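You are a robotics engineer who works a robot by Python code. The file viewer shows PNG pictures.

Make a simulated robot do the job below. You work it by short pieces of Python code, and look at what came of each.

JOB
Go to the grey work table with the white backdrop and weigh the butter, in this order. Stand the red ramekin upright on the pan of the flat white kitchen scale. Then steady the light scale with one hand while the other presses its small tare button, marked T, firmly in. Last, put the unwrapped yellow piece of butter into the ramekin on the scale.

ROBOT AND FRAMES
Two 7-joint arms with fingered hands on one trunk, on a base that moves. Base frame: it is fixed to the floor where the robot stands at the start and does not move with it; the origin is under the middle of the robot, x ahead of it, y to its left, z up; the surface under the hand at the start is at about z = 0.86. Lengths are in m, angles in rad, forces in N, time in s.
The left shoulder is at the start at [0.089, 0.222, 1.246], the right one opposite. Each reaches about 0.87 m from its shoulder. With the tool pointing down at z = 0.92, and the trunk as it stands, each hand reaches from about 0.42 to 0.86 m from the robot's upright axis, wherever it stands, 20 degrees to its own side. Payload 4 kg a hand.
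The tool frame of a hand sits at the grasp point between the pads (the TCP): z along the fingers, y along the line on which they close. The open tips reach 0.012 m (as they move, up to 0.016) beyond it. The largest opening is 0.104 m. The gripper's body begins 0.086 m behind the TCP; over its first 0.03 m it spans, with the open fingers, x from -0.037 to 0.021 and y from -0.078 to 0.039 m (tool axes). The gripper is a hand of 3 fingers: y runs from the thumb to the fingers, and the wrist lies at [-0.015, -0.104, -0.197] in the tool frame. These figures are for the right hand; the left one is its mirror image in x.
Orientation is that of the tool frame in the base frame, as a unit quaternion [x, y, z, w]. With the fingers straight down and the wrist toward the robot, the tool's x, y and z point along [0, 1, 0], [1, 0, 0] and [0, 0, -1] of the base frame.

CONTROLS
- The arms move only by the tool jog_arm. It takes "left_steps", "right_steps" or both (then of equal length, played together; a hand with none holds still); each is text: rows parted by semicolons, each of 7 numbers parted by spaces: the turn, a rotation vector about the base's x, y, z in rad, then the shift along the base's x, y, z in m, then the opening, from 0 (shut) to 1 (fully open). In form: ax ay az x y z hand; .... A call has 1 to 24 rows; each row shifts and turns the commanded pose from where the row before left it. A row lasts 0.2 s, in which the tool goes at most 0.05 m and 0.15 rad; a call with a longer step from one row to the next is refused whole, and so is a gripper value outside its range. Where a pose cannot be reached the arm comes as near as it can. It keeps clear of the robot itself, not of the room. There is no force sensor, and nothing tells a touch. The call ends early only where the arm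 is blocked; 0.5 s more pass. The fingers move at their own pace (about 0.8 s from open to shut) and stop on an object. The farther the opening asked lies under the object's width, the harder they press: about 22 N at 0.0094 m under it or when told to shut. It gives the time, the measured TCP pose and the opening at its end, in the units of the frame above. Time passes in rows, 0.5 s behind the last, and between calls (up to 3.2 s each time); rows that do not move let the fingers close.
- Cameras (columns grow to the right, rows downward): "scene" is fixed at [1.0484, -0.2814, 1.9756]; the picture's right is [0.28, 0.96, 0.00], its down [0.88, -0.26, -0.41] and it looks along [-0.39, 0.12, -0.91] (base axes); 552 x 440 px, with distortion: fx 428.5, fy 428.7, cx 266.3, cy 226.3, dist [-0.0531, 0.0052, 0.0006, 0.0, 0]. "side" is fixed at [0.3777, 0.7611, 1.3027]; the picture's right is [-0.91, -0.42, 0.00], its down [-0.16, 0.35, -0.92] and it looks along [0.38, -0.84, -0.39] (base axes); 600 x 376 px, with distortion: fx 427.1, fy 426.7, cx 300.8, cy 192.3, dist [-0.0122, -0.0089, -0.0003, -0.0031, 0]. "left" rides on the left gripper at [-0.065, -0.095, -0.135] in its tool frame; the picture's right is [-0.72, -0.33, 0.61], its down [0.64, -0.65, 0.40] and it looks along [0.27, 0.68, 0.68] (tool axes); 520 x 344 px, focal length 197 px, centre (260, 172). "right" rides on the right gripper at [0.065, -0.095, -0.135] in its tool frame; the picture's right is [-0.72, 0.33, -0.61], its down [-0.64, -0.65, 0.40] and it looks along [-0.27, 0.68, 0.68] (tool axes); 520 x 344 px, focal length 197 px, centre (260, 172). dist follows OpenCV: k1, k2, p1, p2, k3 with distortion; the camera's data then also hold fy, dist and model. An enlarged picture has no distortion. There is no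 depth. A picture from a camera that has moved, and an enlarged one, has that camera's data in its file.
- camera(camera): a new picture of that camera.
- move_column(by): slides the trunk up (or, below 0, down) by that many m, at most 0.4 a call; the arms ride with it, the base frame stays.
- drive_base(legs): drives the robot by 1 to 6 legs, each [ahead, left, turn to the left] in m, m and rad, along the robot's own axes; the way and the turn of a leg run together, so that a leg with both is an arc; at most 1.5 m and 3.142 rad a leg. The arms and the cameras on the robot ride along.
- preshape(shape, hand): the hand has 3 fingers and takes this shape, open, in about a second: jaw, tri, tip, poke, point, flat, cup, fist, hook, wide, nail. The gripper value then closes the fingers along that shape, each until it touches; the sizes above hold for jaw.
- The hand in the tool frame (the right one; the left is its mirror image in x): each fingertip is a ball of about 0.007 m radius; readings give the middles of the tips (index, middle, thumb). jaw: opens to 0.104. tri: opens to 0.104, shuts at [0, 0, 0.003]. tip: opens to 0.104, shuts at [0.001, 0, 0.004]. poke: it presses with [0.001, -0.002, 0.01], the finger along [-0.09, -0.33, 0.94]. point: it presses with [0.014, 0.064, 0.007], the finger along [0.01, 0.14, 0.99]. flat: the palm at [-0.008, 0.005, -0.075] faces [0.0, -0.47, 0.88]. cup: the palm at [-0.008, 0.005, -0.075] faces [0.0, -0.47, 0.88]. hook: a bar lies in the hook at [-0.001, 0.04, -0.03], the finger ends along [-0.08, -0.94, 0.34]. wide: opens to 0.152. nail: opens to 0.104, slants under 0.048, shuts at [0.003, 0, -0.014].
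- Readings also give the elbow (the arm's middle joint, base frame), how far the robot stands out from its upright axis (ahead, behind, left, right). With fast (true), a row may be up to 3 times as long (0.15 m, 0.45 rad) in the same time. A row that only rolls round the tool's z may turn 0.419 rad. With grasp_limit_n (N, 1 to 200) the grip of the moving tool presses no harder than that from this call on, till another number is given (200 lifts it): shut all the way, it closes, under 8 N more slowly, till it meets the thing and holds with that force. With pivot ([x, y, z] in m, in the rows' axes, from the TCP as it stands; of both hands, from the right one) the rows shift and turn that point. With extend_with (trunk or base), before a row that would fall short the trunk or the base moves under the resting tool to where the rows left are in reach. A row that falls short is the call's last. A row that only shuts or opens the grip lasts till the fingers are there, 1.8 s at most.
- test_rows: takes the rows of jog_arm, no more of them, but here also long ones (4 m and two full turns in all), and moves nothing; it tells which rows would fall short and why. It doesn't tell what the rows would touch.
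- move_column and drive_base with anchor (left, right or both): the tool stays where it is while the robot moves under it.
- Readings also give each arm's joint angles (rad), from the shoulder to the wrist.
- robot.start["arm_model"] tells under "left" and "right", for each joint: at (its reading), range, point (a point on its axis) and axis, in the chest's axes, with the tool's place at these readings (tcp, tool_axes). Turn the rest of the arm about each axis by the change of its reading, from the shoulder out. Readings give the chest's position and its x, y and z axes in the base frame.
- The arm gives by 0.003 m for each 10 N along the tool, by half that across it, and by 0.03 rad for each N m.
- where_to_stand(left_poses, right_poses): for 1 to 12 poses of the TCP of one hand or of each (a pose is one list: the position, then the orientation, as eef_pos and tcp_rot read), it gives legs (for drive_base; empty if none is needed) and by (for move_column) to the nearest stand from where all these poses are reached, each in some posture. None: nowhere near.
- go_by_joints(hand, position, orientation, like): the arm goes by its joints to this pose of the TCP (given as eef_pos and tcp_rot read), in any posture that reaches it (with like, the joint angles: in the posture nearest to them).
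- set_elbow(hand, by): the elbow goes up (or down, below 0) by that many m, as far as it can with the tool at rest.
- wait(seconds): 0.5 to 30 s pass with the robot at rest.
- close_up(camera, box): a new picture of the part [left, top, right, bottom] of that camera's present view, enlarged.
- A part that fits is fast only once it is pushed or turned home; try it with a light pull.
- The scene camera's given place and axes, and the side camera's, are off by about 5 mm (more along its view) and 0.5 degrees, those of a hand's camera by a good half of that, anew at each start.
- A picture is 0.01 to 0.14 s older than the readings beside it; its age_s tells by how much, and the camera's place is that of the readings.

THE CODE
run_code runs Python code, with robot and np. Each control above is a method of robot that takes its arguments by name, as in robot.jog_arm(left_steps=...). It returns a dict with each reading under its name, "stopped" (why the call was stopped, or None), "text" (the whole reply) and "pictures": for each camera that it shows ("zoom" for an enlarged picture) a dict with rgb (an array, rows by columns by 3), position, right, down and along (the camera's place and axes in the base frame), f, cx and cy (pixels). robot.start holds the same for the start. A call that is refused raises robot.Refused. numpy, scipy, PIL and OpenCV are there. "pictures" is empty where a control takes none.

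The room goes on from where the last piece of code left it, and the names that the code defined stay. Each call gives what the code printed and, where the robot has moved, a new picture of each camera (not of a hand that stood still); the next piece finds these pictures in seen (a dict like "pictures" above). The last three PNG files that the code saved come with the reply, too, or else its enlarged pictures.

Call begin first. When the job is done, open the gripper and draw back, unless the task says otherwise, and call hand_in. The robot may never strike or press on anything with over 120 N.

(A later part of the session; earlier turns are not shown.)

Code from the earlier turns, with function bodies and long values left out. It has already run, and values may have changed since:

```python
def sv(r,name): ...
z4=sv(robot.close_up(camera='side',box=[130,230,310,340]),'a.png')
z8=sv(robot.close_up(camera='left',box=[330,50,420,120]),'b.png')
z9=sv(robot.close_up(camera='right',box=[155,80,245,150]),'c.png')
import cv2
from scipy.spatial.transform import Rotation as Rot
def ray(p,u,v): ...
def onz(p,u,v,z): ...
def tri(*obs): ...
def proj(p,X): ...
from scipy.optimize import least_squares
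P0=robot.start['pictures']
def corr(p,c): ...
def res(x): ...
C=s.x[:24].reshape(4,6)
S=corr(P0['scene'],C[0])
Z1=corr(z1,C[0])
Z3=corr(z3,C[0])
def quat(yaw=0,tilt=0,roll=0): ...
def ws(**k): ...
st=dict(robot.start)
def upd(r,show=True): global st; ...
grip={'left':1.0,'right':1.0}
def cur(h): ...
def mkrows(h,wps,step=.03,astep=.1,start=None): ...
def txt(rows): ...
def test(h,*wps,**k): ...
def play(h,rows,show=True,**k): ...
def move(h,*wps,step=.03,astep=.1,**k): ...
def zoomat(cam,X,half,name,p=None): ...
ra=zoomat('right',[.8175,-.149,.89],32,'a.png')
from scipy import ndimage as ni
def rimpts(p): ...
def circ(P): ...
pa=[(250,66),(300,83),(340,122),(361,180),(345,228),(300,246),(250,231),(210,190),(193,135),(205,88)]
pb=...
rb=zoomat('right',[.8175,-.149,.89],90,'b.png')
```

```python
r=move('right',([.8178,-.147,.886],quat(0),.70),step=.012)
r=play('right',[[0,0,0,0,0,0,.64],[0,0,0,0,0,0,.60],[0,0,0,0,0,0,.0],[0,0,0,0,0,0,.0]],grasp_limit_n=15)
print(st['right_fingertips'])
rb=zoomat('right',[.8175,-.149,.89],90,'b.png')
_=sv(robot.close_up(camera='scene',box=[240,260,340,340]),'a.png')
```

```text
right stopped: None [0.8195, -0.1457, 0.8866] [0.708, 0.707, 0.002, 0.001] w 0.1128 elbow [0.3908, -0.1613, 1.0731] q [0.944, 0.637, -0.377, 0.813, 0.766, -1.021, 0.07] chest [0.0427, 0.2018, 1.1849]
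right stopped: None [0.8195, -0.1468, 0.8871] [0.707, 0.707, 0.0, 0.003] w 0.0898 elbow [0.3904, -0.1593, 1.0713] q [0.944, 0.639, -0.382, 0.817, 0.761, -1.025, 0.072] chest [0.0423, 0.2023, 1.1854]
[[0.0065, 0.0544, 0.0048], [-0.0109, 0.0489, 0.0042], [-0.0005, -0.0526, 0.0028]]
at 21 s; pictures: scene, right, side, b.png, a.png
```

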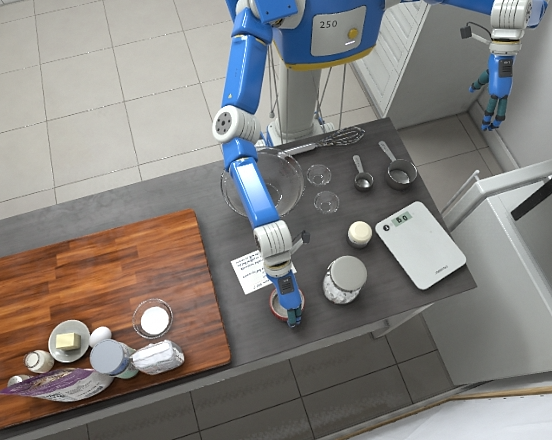

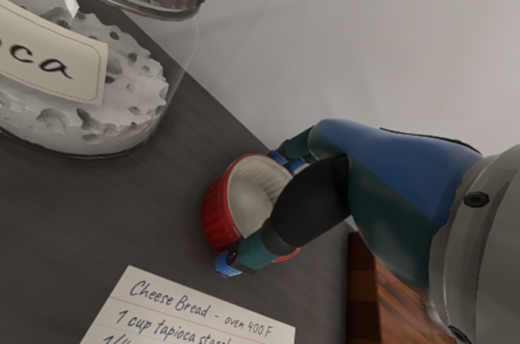

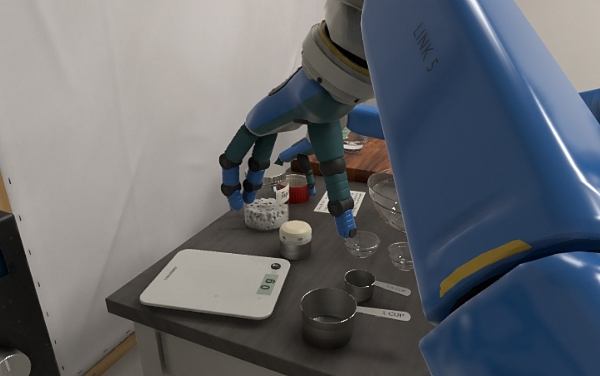

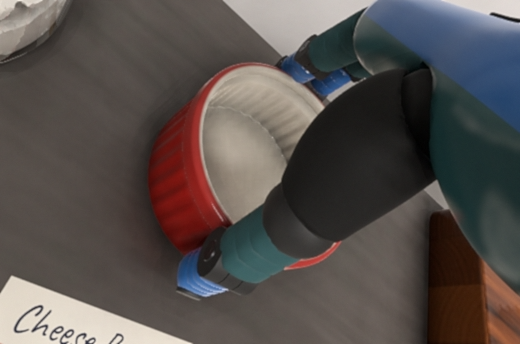

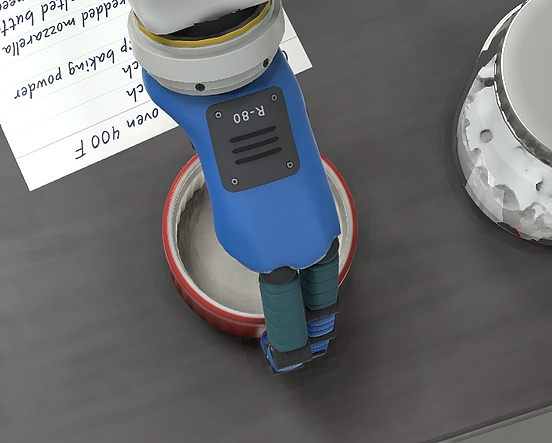

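```python
r=move('right',([.8195,-.147,.92],quat(0)),step=.008)
print(st['right_fingertips'])
rc=sv(robot.close_up(camera='right',box=[113,122,385,302]),'b.png')
_=sv(robot.close_up(camera='scene',box=[240,260,340,340]),'a.png')
_=sv(robot.close_up(camera='side',box=[255,140,355,210]),'c.png')
```

```text
right stopped: None [0.8207, -0.1483, 0.9179] [0.708, 0.707, 0.003, -0.001] w 0.0871 elbow [0.3896, -0.1637, 1.0859] q [0.97, 0.665, -0.367, 0.853, 0.773, -1.089, 0.08] chest [0.0431, 0.2009, 1.1853]
[[0.0059, 0.0478, 0.0041], [-0.0113, 0.0476, 0.0037], [-0.0001, -0.0499, 0.0024]]
at 23 s; pictures: scene, right, side, b.png, a.png, c.png
```

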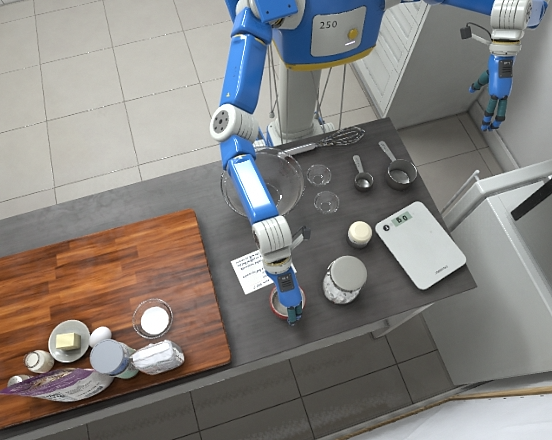

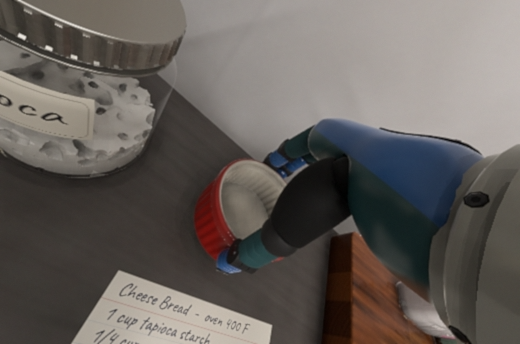

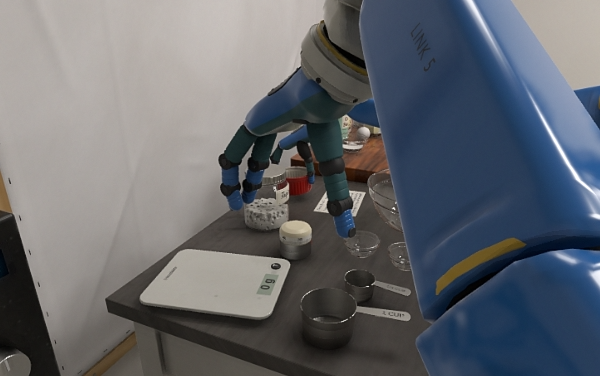

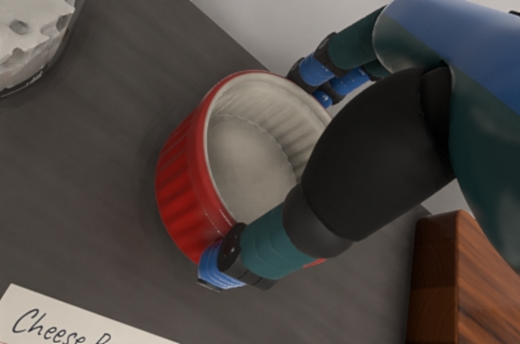

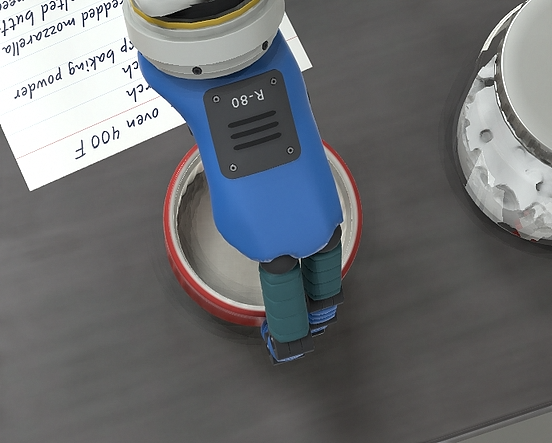

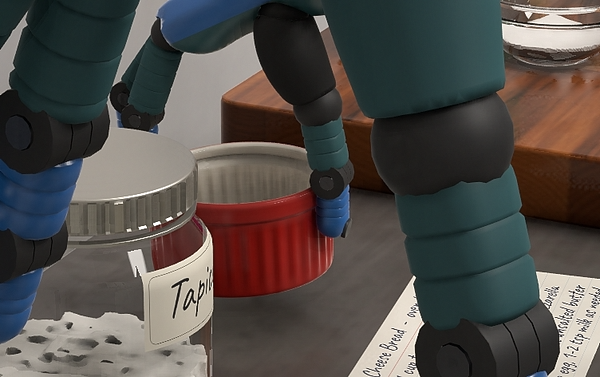

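```python
zs=sv(robot.close_up(camera='scene',box=[240,260,340,340]),'a.png')
zd=sv(robot.close_up(camera='side',box=[255,140,355,210]),'c.png')
def fitrim(views,x0,r=.043):
    def f(x):
        n=Rot.from_rotvec([x[3],x[4],0]).apply([0,0,1]);out=[]
        for p,pts in views:
            for u,v in pts:
                o,d=ray(p,u,v);X=o+d*((x[:3]-o)@n)/(d@n);out.append((np.linalg.norm(X-x[:3])-r)*1000)
        return np.array(out)
    s=least_squares(f,np.r_[x0,0,0]);return s.x[:3],np.degrees(s.x[3:]),np.abs(s.fun).max()
prc=[(250,71),(225,82),(210,105),(205,140),(213,180),(232,220),(290,82),(320,108)]
psd=[(215,203),(260,200),(300,192),(300,150),(260,143),(215,146)]
psc=[(169,225),(175,180),(192,152),(180,270),(215,303),(250,313),(357,215),(350,180),(332,152),(348,262)]
print(fitrim([(rc,prc)],[.82,-.148,.93]))
print(fitrim([(rc,prc),(corr(zd,C[1]),psd),(corr(zs,C[0]),psc)],[.82,-.148,.93]))
print(fitrim([(ra,pa),(rb,[(255,65),(225,76),(207,103),(202,140),(210,180),(232,222),(290,77),(320,103)])],[.82,-.148,.93]))
```

```text
(array([ 0.8163, -0.1471,  0.9394]), array([2.4587, 7.7016]), np.float64(0.10456275867994774))
(array([ 0.8232, -0.1489,  0.9293]), array([0.4712, 2.8205]), np.float64(2.5620253465776304))
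(array([ 0.8124, -0.1461,  0.9153]), array([3.0033, 2.991 ]), np.float64(3.5051119137965783))
at 23 s; pictures: a.png, c.png
```

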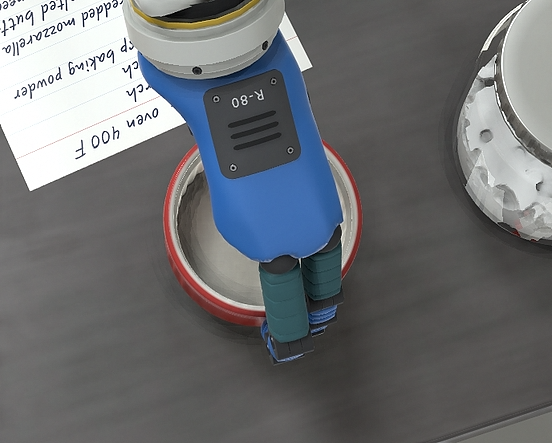

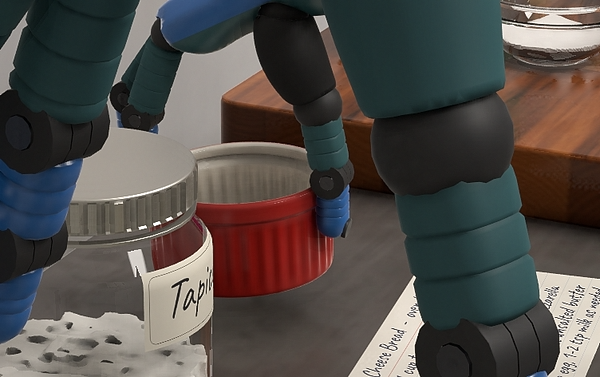

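```python
r=play('right',[[0,0,0,0,0,0,0]]*3,grasp_limit_n=20)
r1=sv(robot.close_up(camera='right',box=[113,122,385,302]),'a.png');print(st['right_fingertips'])
upd(robot.wait(seconds=4),False)
r2=sv(robot.close_up(camera='right',box=[113,122,385,302]),'b.png');print(st['right_fingertips'],st['right_grip_width'])
_=sv(robot.close_up(camera='side',box=[255,140,355,210]),'c.png')
```

```text
right stopped: None [0.8211, -0.1479, 0.9181] [0.707, 0.707, 0.003, -0.002] w 0.0845 elbow [0.3895, -0.1642, 1.0855] q [0.972, 0.663, -0.367, 0.852, 0.773, -1.089, 0.08] chest [0.043, 0.201, 1.1853]
[[0.0058, 0.0457, 0.0048], [-0.0113, 0.0476, 0.0037], [-0.0018, -0.0488, 0.0025]]
[[0.0051, 0.0459, 0.0052], [-0.0107, 0.0467, 0.0034], [0.001, -0.0487, 0.0027]] 0.085
at 28 s; pictures: scene, side, a.png, b.png, c.png
```

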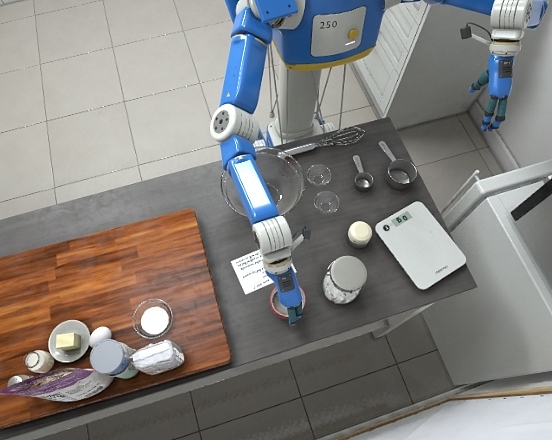

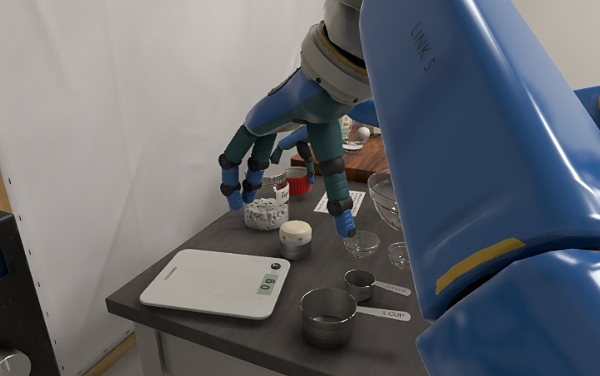

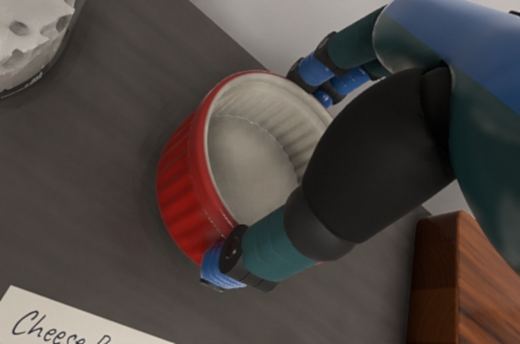

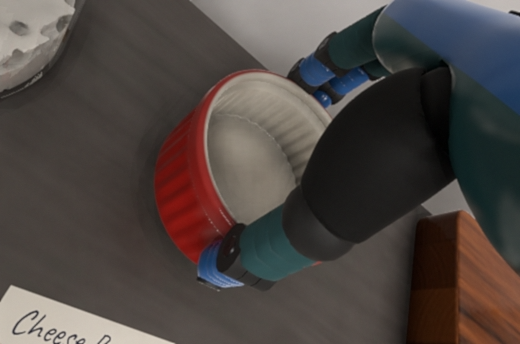

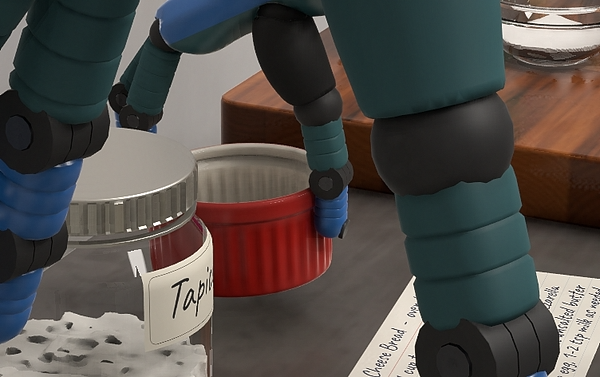

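```python
r=move('right',([.815,-.148,1.06],quat(0)),step=.018)
_=sv(robot.close_up(camera='right',box=[113,122,385,302]),'a.png');print(st['right_fingertips'])
if st['right_grip_width']>.08:
    r=move('right',([.75,-.04,1.06],quat(6)),([.745,.14,1.06],quat(18)),([.783,.259,1.05],quat(25)),step=.02)
    r=move('right',([.783,.259,.96],quat(25)),step=.015)
_=sv(robot.close_up(camera='right',box=[113,122,385,302]),'b.png');print(st['right_fingertips'])
_=sv(robot.close_up(camera='side',box=[120,190,320,330]),'c.png')
```

```text
right stopped: None [0.8129, -0.1481, 1.0605] [0.707, 0.707, -0.002, 0.001] w 0.0852 elbow [0.4067, -0.1697, 1.1467] q [1.143, 0.75, -0.33, 0.939, 0.796, -1.354, 0.106] chest [0.0427, 0.2012, 1.1853]
[[0.0051, 0.0459, 0.0052], [-0.0113, 0.048, 0.0047], [0.0012, -0.0496, 0.003]]
right stopped: None [0.7826, 0.2623, 1.0478] [0.538, 0.843, -0.002, 0.0] w 0.0853 elbow [0.4442, 0.0161, 1.1494] q [1.372, 0.194, -0.569, 0.885, 0.731, -1.312, 0.272] chest [0.0427, 0.2051, 1.1872]
right stopped: None [0.7836, 0.2566, 0.9611] [0.538, 0.843, 0.0, 0.0] w 0.0849 elbow [0.4341, 0.0107, 1.1089] q [1.241, 0.183, -0.641, 0.892, 0.7, -1.175, 0.286] chest [0.0437, 0.2032, 1.1858]
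[[0.0054, 0.0461, 0.0052], [-0.0111, 0.0466, 0.0049], [0.0001, -0.0499, 0.0029]]
at 37 s; pictures: scene, right, side, a.png, b.png, c.png
```

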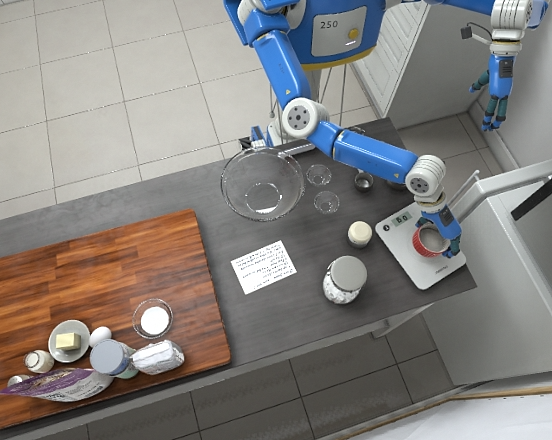

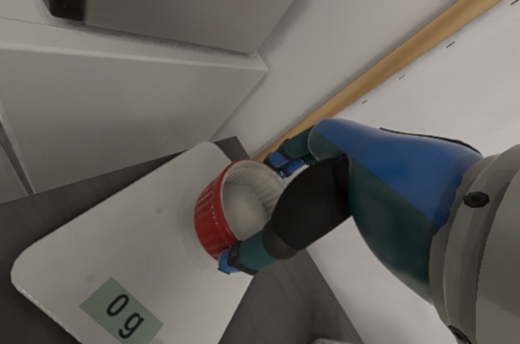

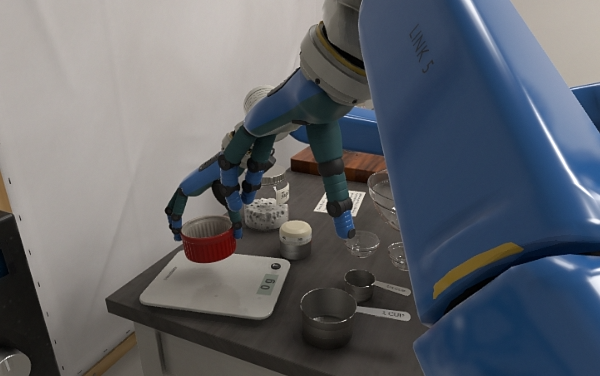

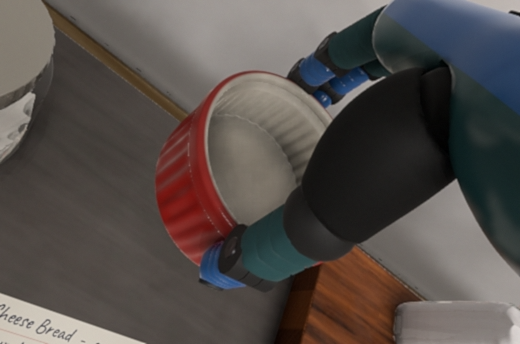

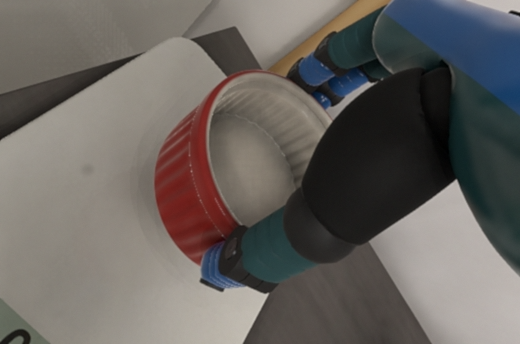

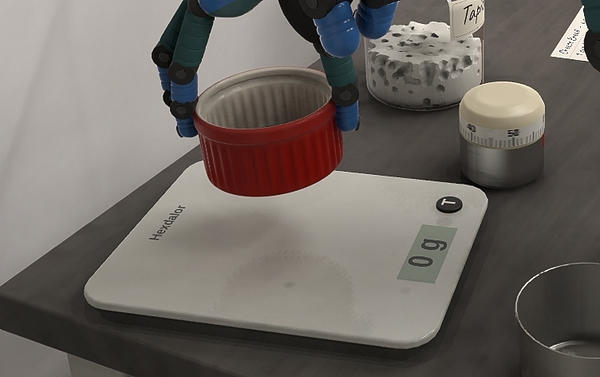

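```python
r=move('right',([.783,.259,.925],quat(25,4)),step=.01)
r=move('right',([.783,.259,.915],quat(25,4)),step=.004)
_=sv(robot.close_up(camera='side',box=[130,215,310,330]),'c.png')
_=sv(robot.close_up(camera='scene',box=[360,185,480,300]),'a.png')
```

```text
right stopped: None [0.7843, 0.2564, 0.926] [0.535, 0.844, 0.03, 0.019] w 0.0849 elbow [0.4261, -0.0007, 1.078] q [1.143, 0.19, -0.663, 0.956, 0.634, -1.066, 0.314] chest [0.0439, 0.2031, 1.1858]
right stopped: None [0.7817, 0.2608, 0.9151] [0.534, 0.845, 0.03, 0.018] w 0.0853 elbow [0.423, -0.0012, 1.0749] q [1.129, 0.18, -0.67, 0.949, 0.623, -1.049, 0.319] chest [0.0438, 0.2032, 1.1858]
at 39 s; pictures: scene, right, side, c.png, a.png
```

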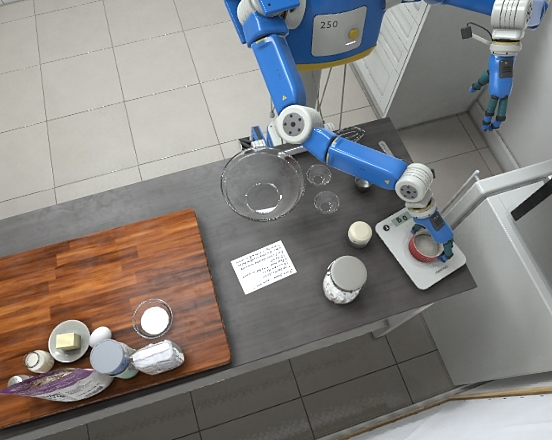

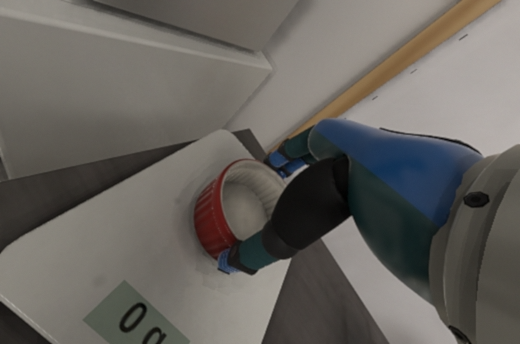

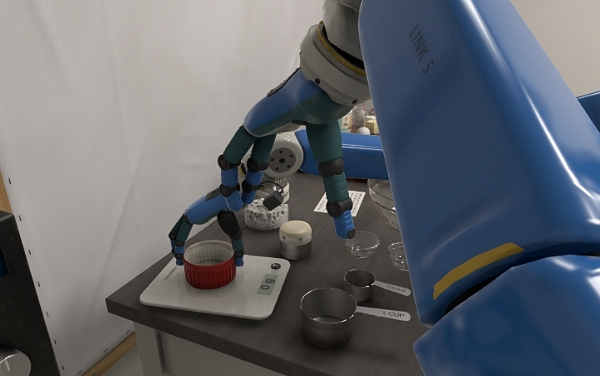

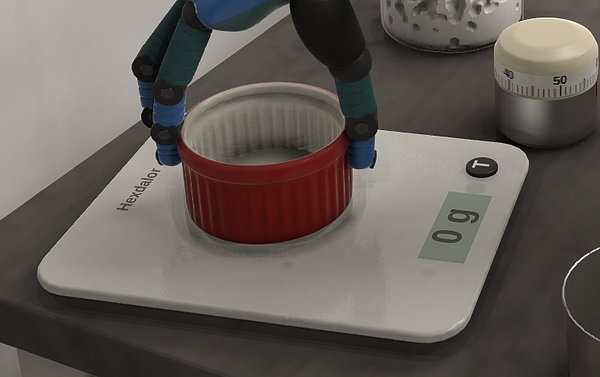

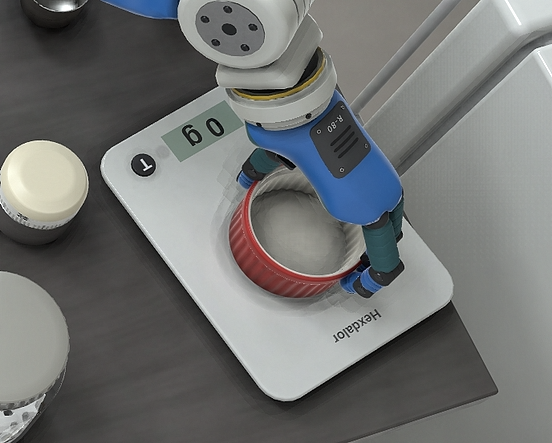

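```python
def rel(h,d,n=1,g=None,**k):
    g=grip[h] if g is None else g
    return play(h,[[0,0,0,*(np.array(d)/n),g]]*n,**k)
r=rel('right',[0,0,-.005],3)
_=sv(robot.close_up(camera='side',box=[130,215,310,330]),'c.png')
```

```text
right stopped: None [0.7819, 0.2603, 0.9138] [0.538, 0.842, 0.03, 0.019] w 0.0853 elbow [0.4219, 0.0028, 1.0743] q [1.131, 0.173, -0.672, 0.935, 0.616, -1.044, 0.325] chest [0.0432, 0.202, 1.186]
at 40 s; pictures: scene, side, c.png
```

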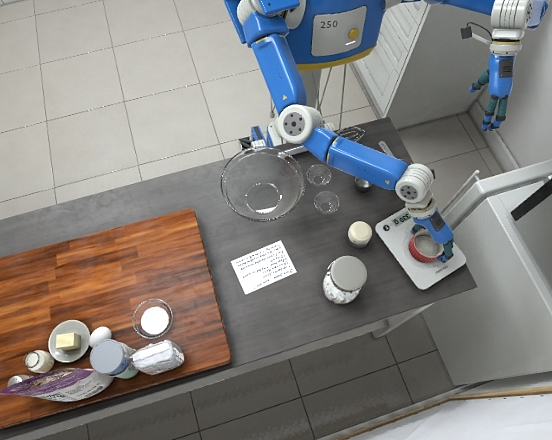

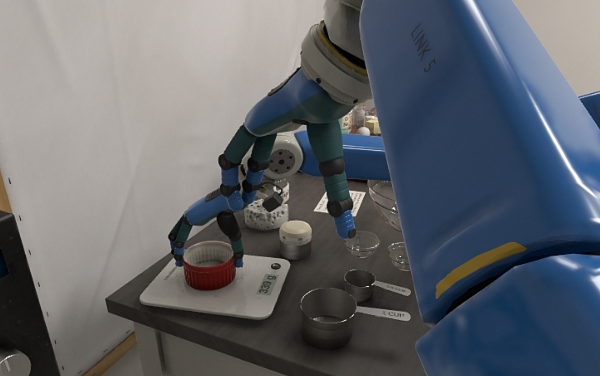

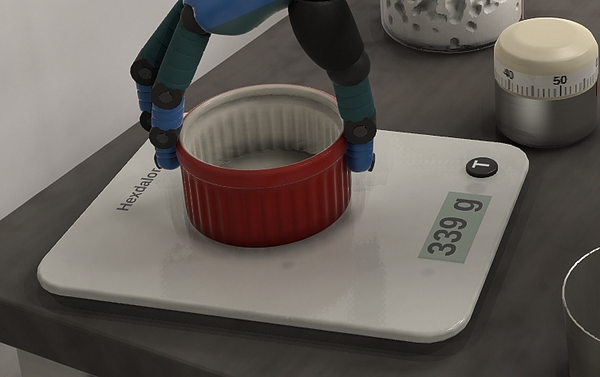

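```python
r=play('right',[[0,0,0,0,0,0,g] for g in(.56,.62,.70,.80,.80)])
r=move('right',([.778,.257,1.0],quat(25,4)),step=.015)
r=move('right',([.72,.17,1.02],quat(25,0)),step=.025)
_=sv(robot.close_up(camera='side',box=[130,215,310,330]),'c.png')
zs=sv(robot.close_up(camera='scene',box=[360,185,480,300]),'a.png')
```

```text
right stopped: None [0.7808, 0.2609, 0.9108] [0.539, 0.842, 0.03, 0.019] w 0.1215 elbow [0.4233, 0.0024, 1.0703] q [1.127, 0.171, -0.674, 0.934, 0.613, -1.04, 0.326] chest [0.0436, 0.202, 1.1859]
right stopped: None [0.7789, 0.2572, 0.998] [0.534, 0.844, 0.03, 0.018] w 0.1214 elbow [0.4346, -0.0046, 1.1039] q [1.223, 0.223, -0.611, 1.031, 0.667, -1.211, 0.323] chest [0.0437, 0.202, 1.1859]
right stopped: None [0.7199, 0.1678, 1.0216] [0.538, 0.843, 0.0, 0.001] w 0.1214 elbow [0.4181, -0.0933, 1.0822] q [1.073, 0.461, -0.56, 1.456, 0.766, -1.457, 0.377] chest [0.0428, 0.2013, 1.1863]
at 46 s; pictures: scene, right, side, c.png, a.png
```

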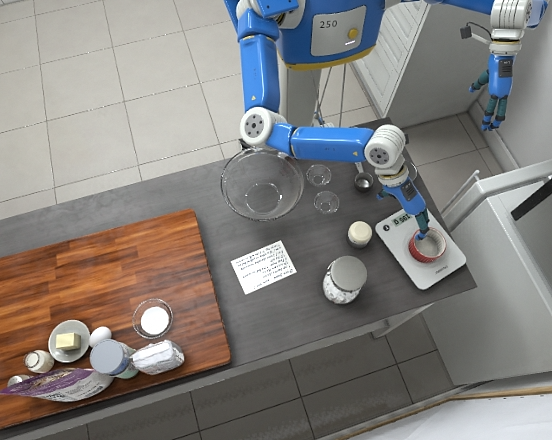

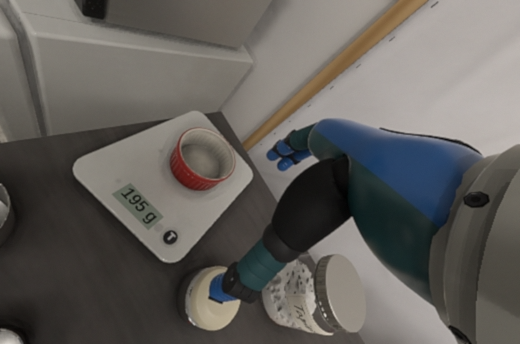

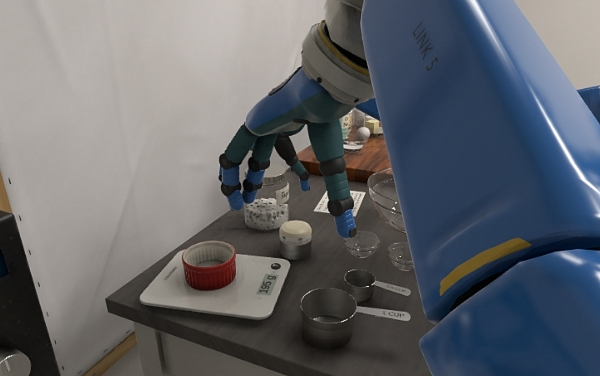

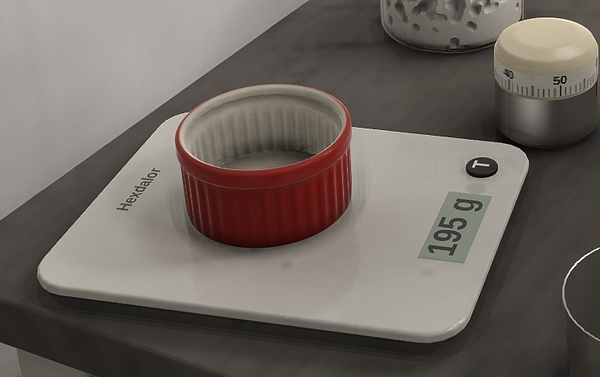

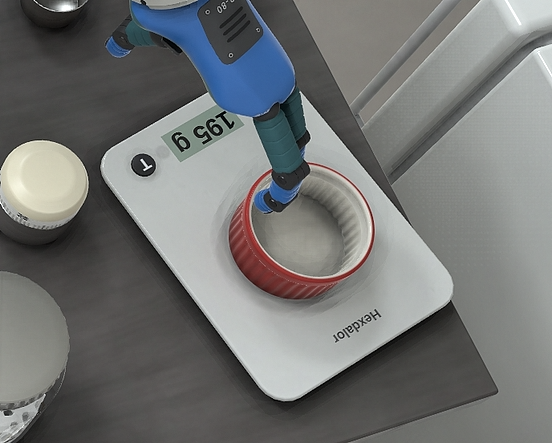

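```python
ta=zoomat('right',[.68,.23,.88],62,'a.png')
upd(robot.move_column(by=0.05),False)
r=upd(robot.preshape(shape='poke',hand='right'),False);print(st['right_fingertips'],st['right_grip_width'])
r=move('right',([.697,.184,.98],quat(28,15),1.0),step=.02);print(st['right_fingertips'],st['right_grip_width'])
tb=zoomat('right',[.697,.184,.88],50,'b.png')
_=sv(robot.close_up(camera='side',box=[200,140,400,300]),'c.png')
```

```text
[[0.002, 0.0029, 0.004], [-0.0087, -0.003, -0.0448], [0.0133, 0.0002, -0.0369]] 0.0003
right stopped: None [0.6974, 0.1835, 0.9792] [0.512, 0.849, 0.111, 0.068] w 0.0003 elbow [0.3564, -0.1221, 1.0447] q [0.745, 0.48, -0.62, 1.689, 0.515, -1.098, 0.426] chest [0.041, 0.203, 1.2362]
[[0.0012, -0.0013, 0.0033], [-0.0086, -0.003, -0.0465], [0.0059, -0.0026, -0.0413]] 0.0003
at 51 s; pictures: scene, right, left, side, a.png, b.png, c.png
```

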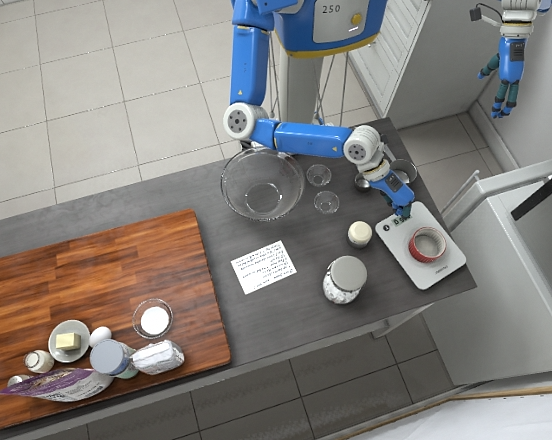

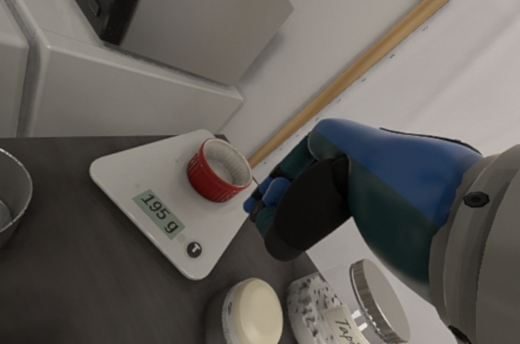

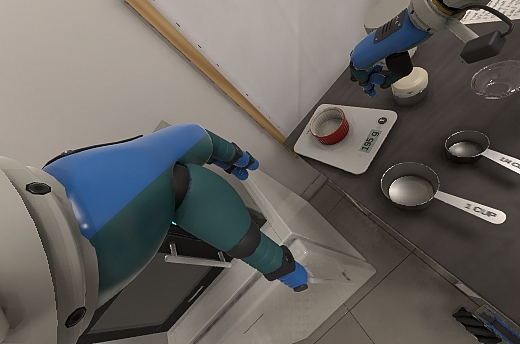

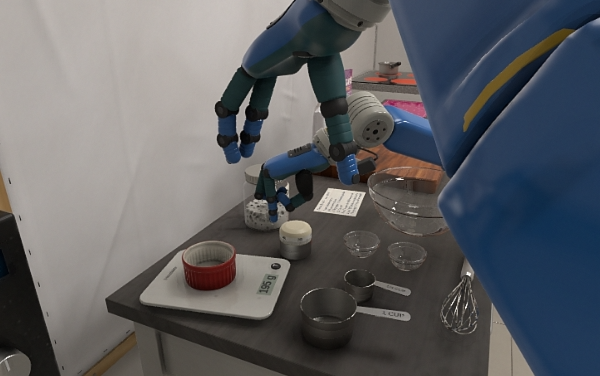

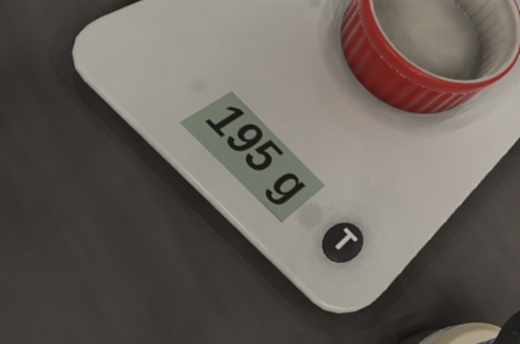

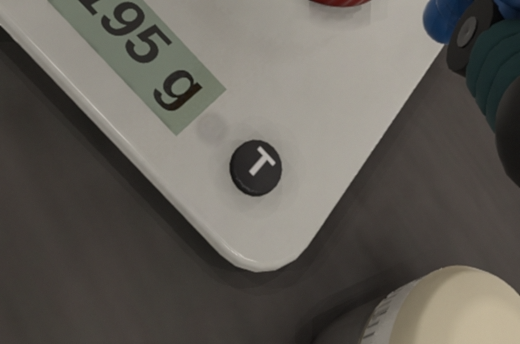

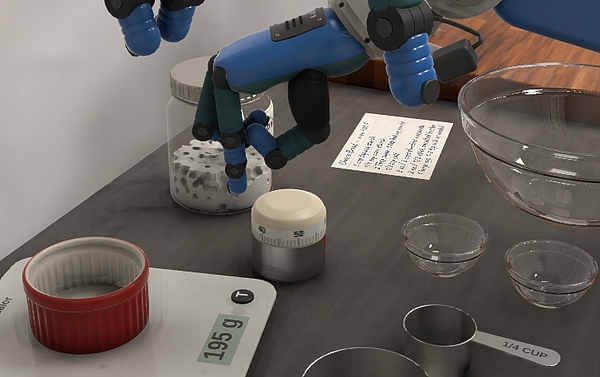

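```python
SD=corr(P0['side'],C[1])
print('bowl',tri((S,262,183),(SD,419,184)))
for u,v in[(220,183),(304,183),(262,148),(262,219)]: print(onz(S,u,v,.955))
print('T',tri((ta,343.5,243),(tb,257,168),(corr(z4,C[1]),485,123),(Z1,143.5,164.5)))
print(onz(ta,343.5,243,.882),onz(tb,257,168,.882))
print('disp',tri((ta,325,185),(tb,226,89),(corr(z4,C[1]),451,150),(Z1,180,161)))
for u,v in[(181,123),(232,91),(325,185),(281,222),(73,55),(100,22),(85,82),(310,300),(378,298)]: print((u,v),onz(ta,u,v,.8785))
print('cup',tri((S,402,172),(SD,328,304)))
r=upd(robot.set_elbow(hand='right',by=0.10));print(st['right_joint angles'])
```

```text
bowl (array([ 0.5065, -0.1211,  0.9606]), array([0.0008, 0.0008]))
[ 0.4703 -0.2295  0.955 ]
[ 0.5349 -0.0111  0.955 ]
[ 0.3946 -0.0884  0.955 ]
[ 0.6053 -0.1508  0.955 ]
T (array([0.6962, 0.1852, 0.88  ]), array([0.0011, 0.0009, 0.001 , 0.0008]))
[0.6944 0.1851 0.882 ] [0.6947 0.186  0.882 ]
disp (array([0.7015, 0.2131, 0.8787]), array([0.0005, 0.001 , 0.0006, 0.0012]))
(181, 123) [0.6634 0.2649 0.8785]
(232, 91) [0.6863 0.2711 0.8785]
(325, 185) [0.701  0.2131 0.8785]
(281, 222) [0.6777 0.2073 0.8785]
(73, 55) [0.6429 0.3064 0.8785]
(100, 22) [0.6559 0.3178 0.8785]
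(85, 82) [0.6421 0.294  0.8785]
(310, 300) [0.6728 0.1715 0.8785]
(378, 298) [0.6968 0.155  0.8785]
cup (array([0.5575, 0.2845, 0.9107]), array([0.0003, 0.0003]))
stopped: None
left [0.5408, 0.4366, 1.1797] [0.768, 0.641, -0.002, -0.001] 0.1036 elbow [0.2863, 0.7002, 1.2201]
right [0.6971, 0.1843, 0.978] [0.512, 0.849, 0.111, 0.067] 0.0003 elbow [0.3906, -0.1682, 1.1402]
base [0.0353, 0.2026, 0.0] chest [0.0422, 0.2023, 1.2376] t 51.8
[1.019, 0.735, -1.042, 1.698, 0.634, -0.888, 0.801]
at 52 s; pictures: scene, side
```

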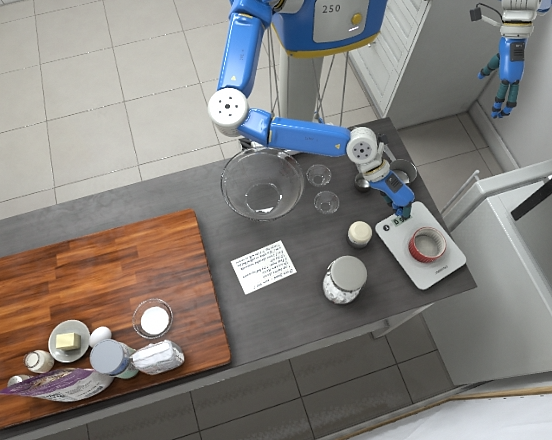

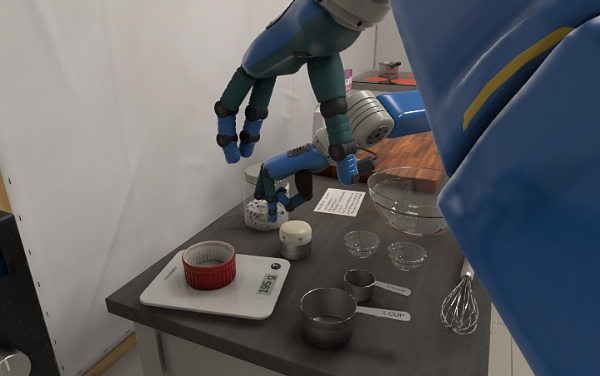

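```python
test('left',([.668,.291,1.0],quat(-35)),([.668,.291,.89],quat(-35)))
r=move('left',([.62,.36,1.06],quat(-30),0.05),([.668,.291,.96],quat(-35),0.05),step=.025)
print(st['left_fingertips'])
la=zoomat('left',[.68,.26,.88],75,'a.png')
_=sv(robot.close_up(camera='side',box=[160,180,380,330]),'c.png')
```

```text
every row is in reach
left fingertips at the last pose, as now bent (base frame): [[0.712, 0.252, 0.887], [0.722, 0.265, 0.886], [0.619, 0.324, 0.888]]
left stopped: None [0.6682, 0.289, 0.9587] [0.887, 0.461, 0.001, -0.002] w 0.0036 elbow [0.3639, 0.582, 1.1] q [0.84, 0.712, -0.728, 1.665, 0.923, -1.175, 0.271] chest [0.0427, 0.2012, 1.2378]
[[-0.0063, 0.0105, 0.0033], [0.0109, 0.0105, 0.0046], [0.0001, -0.0108, 0.0026]]
at 55 s; pictures: scene, left, side, a.png, c.png
```

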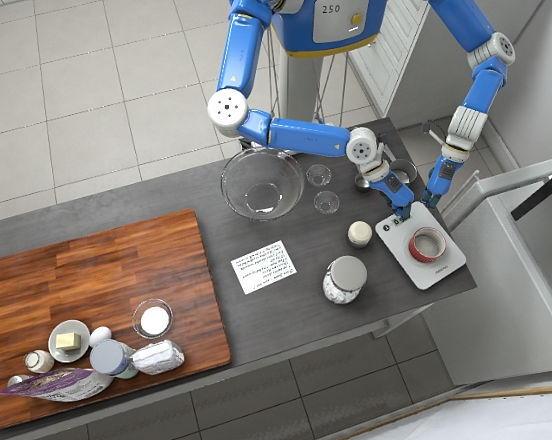

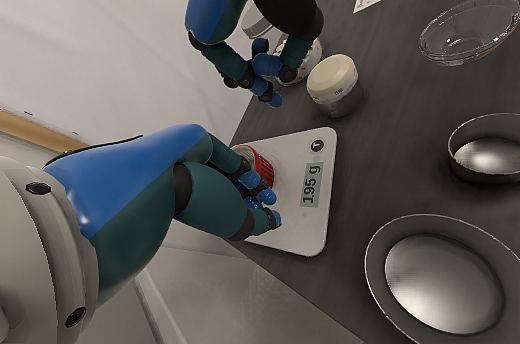

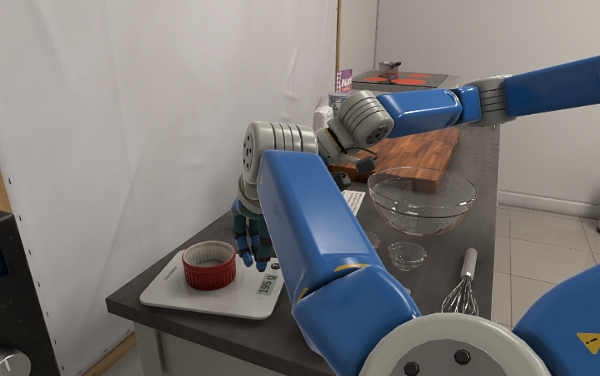

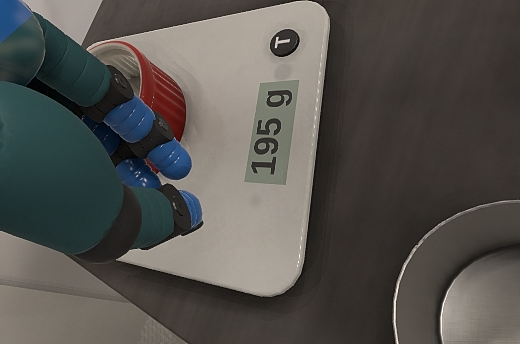

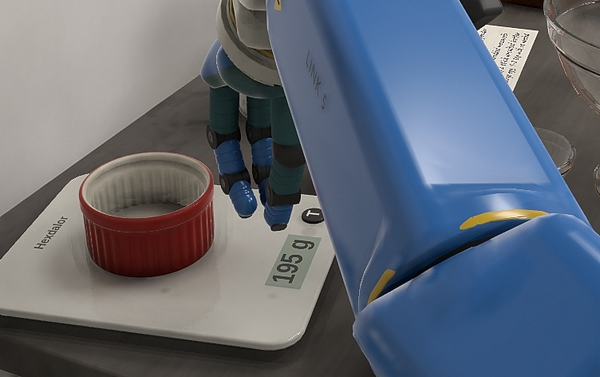

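```python
r=move('left',([.666,.290,.905],quat(-35),0.05),step=.012)
r=move('left',([.666,.290,.894],quat(-35),0.05),step=.004)
print(st['left_fingertips'],st['right_eef_pos'])
la=sv(robot.close_up(camera='left',box=[200,70,400,270]),'a.png')
_=sv(robot.close_up(camera='side',box=[200,240,320,330]),'c.png')
```

```text
left stopped: None [0.6645, 0.2906, 0.9054] [0.887, 0.461, 0.0, 0.003] w 0.0036 elbow [0.3519, 0.5826, 1.0779] q [0.759, 0.688, -0.757, 1.621, 0.867, -1.068, 0.243] chest [0.0429, 0.2013, 1.2378]
left stopped: None [0.6674, 0.2901, 0.8945] [0.887, 0.461, 0.0, -0.003] w 0.0036 elbow [0.3503, 0.5777, 1.0773] q [0.759, 0.67, -0.771, 1.59, 0.857, -1.058, 0.234] chest [0.0429, 0.2013, 1.2378]
[[-0.0063, 0.0105, 0.0033], [0.0109, 0.0105, 0.0046], [0.0001, -0.0108, 0.0026]] [0.6969, 0.1832, 0.9795]
at 58 s; pictures: scene, left, side, a.png, c.png
```

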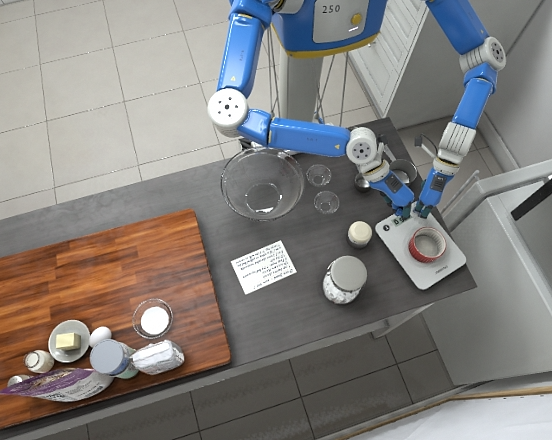

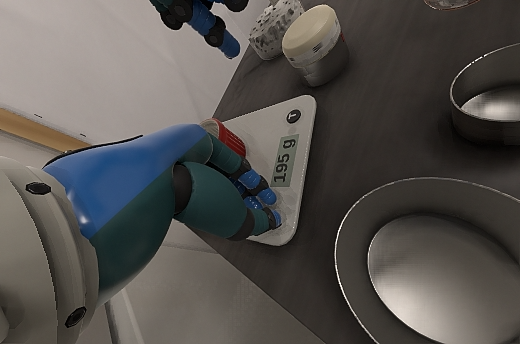

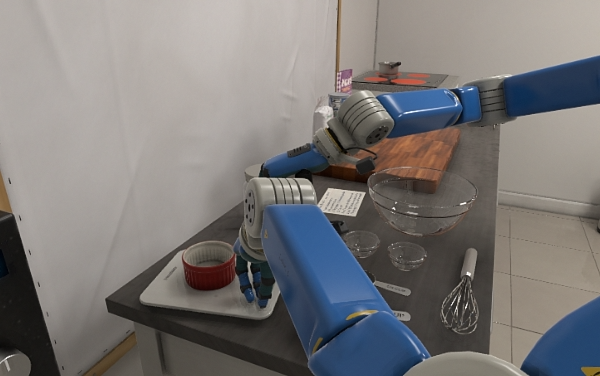

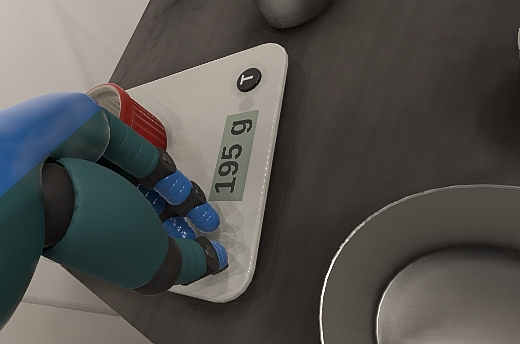

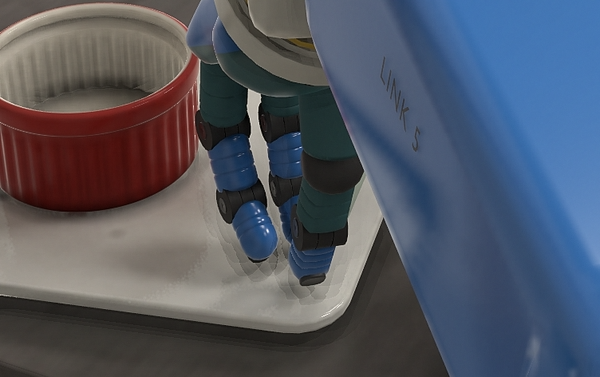

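```python
r=rel('left',[0,0,-.004],3);print(st['left_fingertips'])
la=sv(robot.close_up(camera='left',box=[230,90,350,250]),'a.png')
r=rel('left',[0,0,-.003],3);print(st['left_fingertips'])
la=sv(robot.close_up(camera='left',box=[230,90,350,250]),'b.png')
_=sv(robot.close_up(camera='side',box=[200,240,320,330]),'c.png')
```

```text
left stopped: None [0.6664, 0.2899, 0.8908] [0.887, 0.461, -0.001, -0.002] w 0.0036 elbow [0.3472, 0.5773, 1.0713] q [0.754, 0.667, -0.773, 1.585, 0.853, -1.052, 0.232] chest [0.0428, 0.2013, 1.2378]
[[-0.0063, 0.0105, 0.0033], [0.0109, 0.0105, 0.0046], [0.0001, -0.0108, 0.0026]]
left stopped: None [0.6661, 0.2897, 0.8905] [0.887, 0.461, 0.0, -0.002] w 0.005 elbow [0.3517, 0.5754, 1.0725] q [0.754, 0.665, -0.773, 1.581, 0.852, -1.049, 0.23] chest [0.0427, 0.2009, 1.2369]
[[-0.0062, 0.0106, 0.0029], [0.0109, 0.0105, 0.0046], [0.0001, -0.0099, 0.0025]]
at 59 s; pictures: scene, left, side, a.png, b.png, c.png
```

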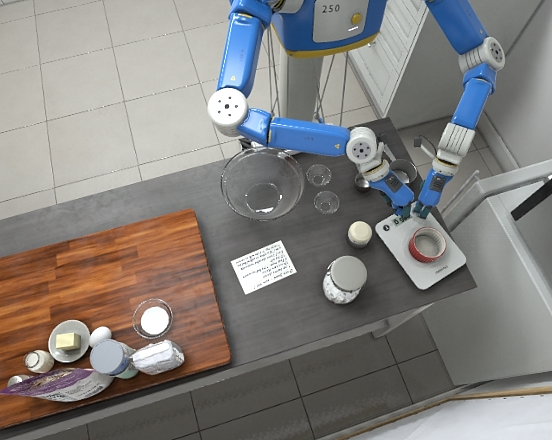

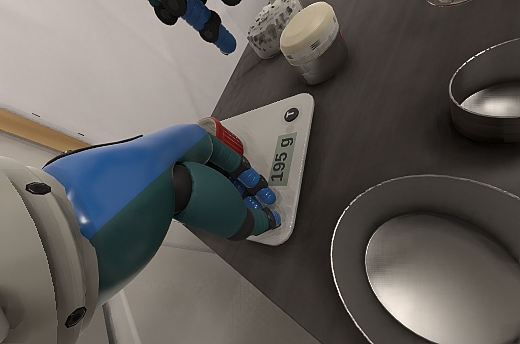

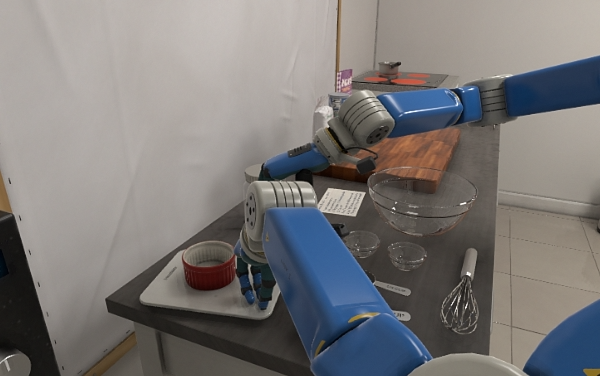

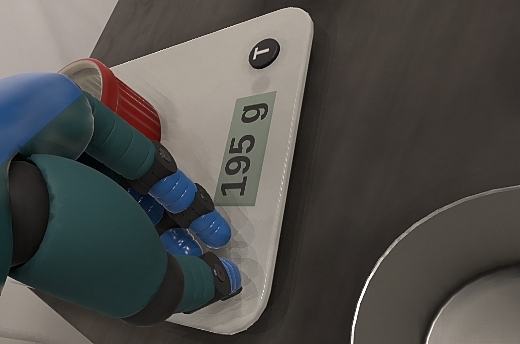

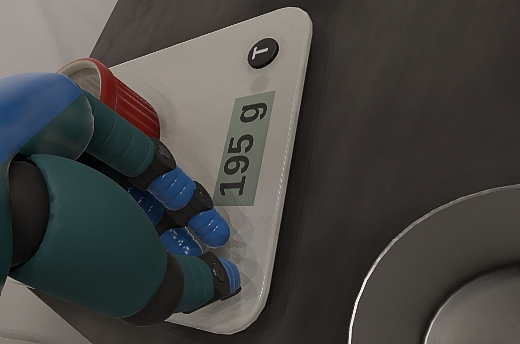

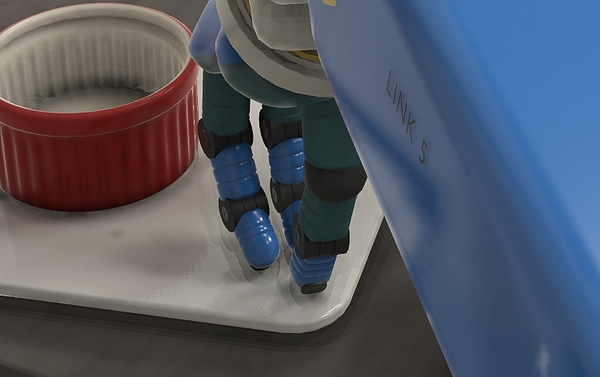

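```python
r=rel('left',[0,0,-.002],2);print(st['left_fingertips'])
la=sv(robot.close_up(camera='left',box=[230,90,350,250]),'a.png')
r=move('right',([.696,.185,.93],quat(28,12)),step=.012)
r=move('right',([.696,.185,.905],quat(28,12)),step=.008)
def tips(h):
    p,R=cur(h);return p+R.apply(np.array(st[h+'_fingertips']))
print(tips('right'));print(tips('left'),st['left_eef_pos'])
lb=sv(robot.close_up(camera='left',box=[240,60,350,190]),'b.png')
tc=zoomat('right',[.696,.185,.885],45,'c.png')
```

```text
left stopped: None [0.666, 0.2896, 0.8904] [0.887, 0.461, 0.0, -0.002] w 0.005 elbow [0.3517, 0.5755, 1.0714] q [0.754, 0.665, -0.773, 1.58, 0.852, -1.049, 0.229] chest [0.0424, 0.2008, 1.2369]
[[-0.0062, 0.0106, 0.0029], [0.0109, 0.0105, 0.0046], [0.0001, -0.0099, 0.0025]]
right stopped: None [0.6962, 0.1864, 0.9315] [0.513, 0.852, 0.09, 0.054] w 0.0003 elbow [0.3904, -0.1561, 1.1222] q [0.983, 0.675, -1.075, 1.606, 0.62, -0.852, 0.771] chest [0.0423, 0.2006, 1.2369]
right stopped: None [0.6978, 0.1836, 0.9039] [0.509, 0.854, 0.09, 0.052] w 0.0003 elbow [0.385, -0.1548, 1.1096] q [0.948, 0.654, -1.089, 1.56, 0.588, -0.799, 0.759] chest [0.0423, 0.2007, 1.2369]
[[0.6967 0.1844 0.9004]
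 [0.6909 0.17   0.9487]
 [0.6853 0.1834 0.9438]]
[[0.673  0.2788 0.8866]
 [0.6825 0.2924 0.8851]
 [0.66   0.2955 0.8869]] [0.6679, 0.2899, 0.8896]
at 63 s; pictures: scene, right, side, a.png, b.png, c.png
```

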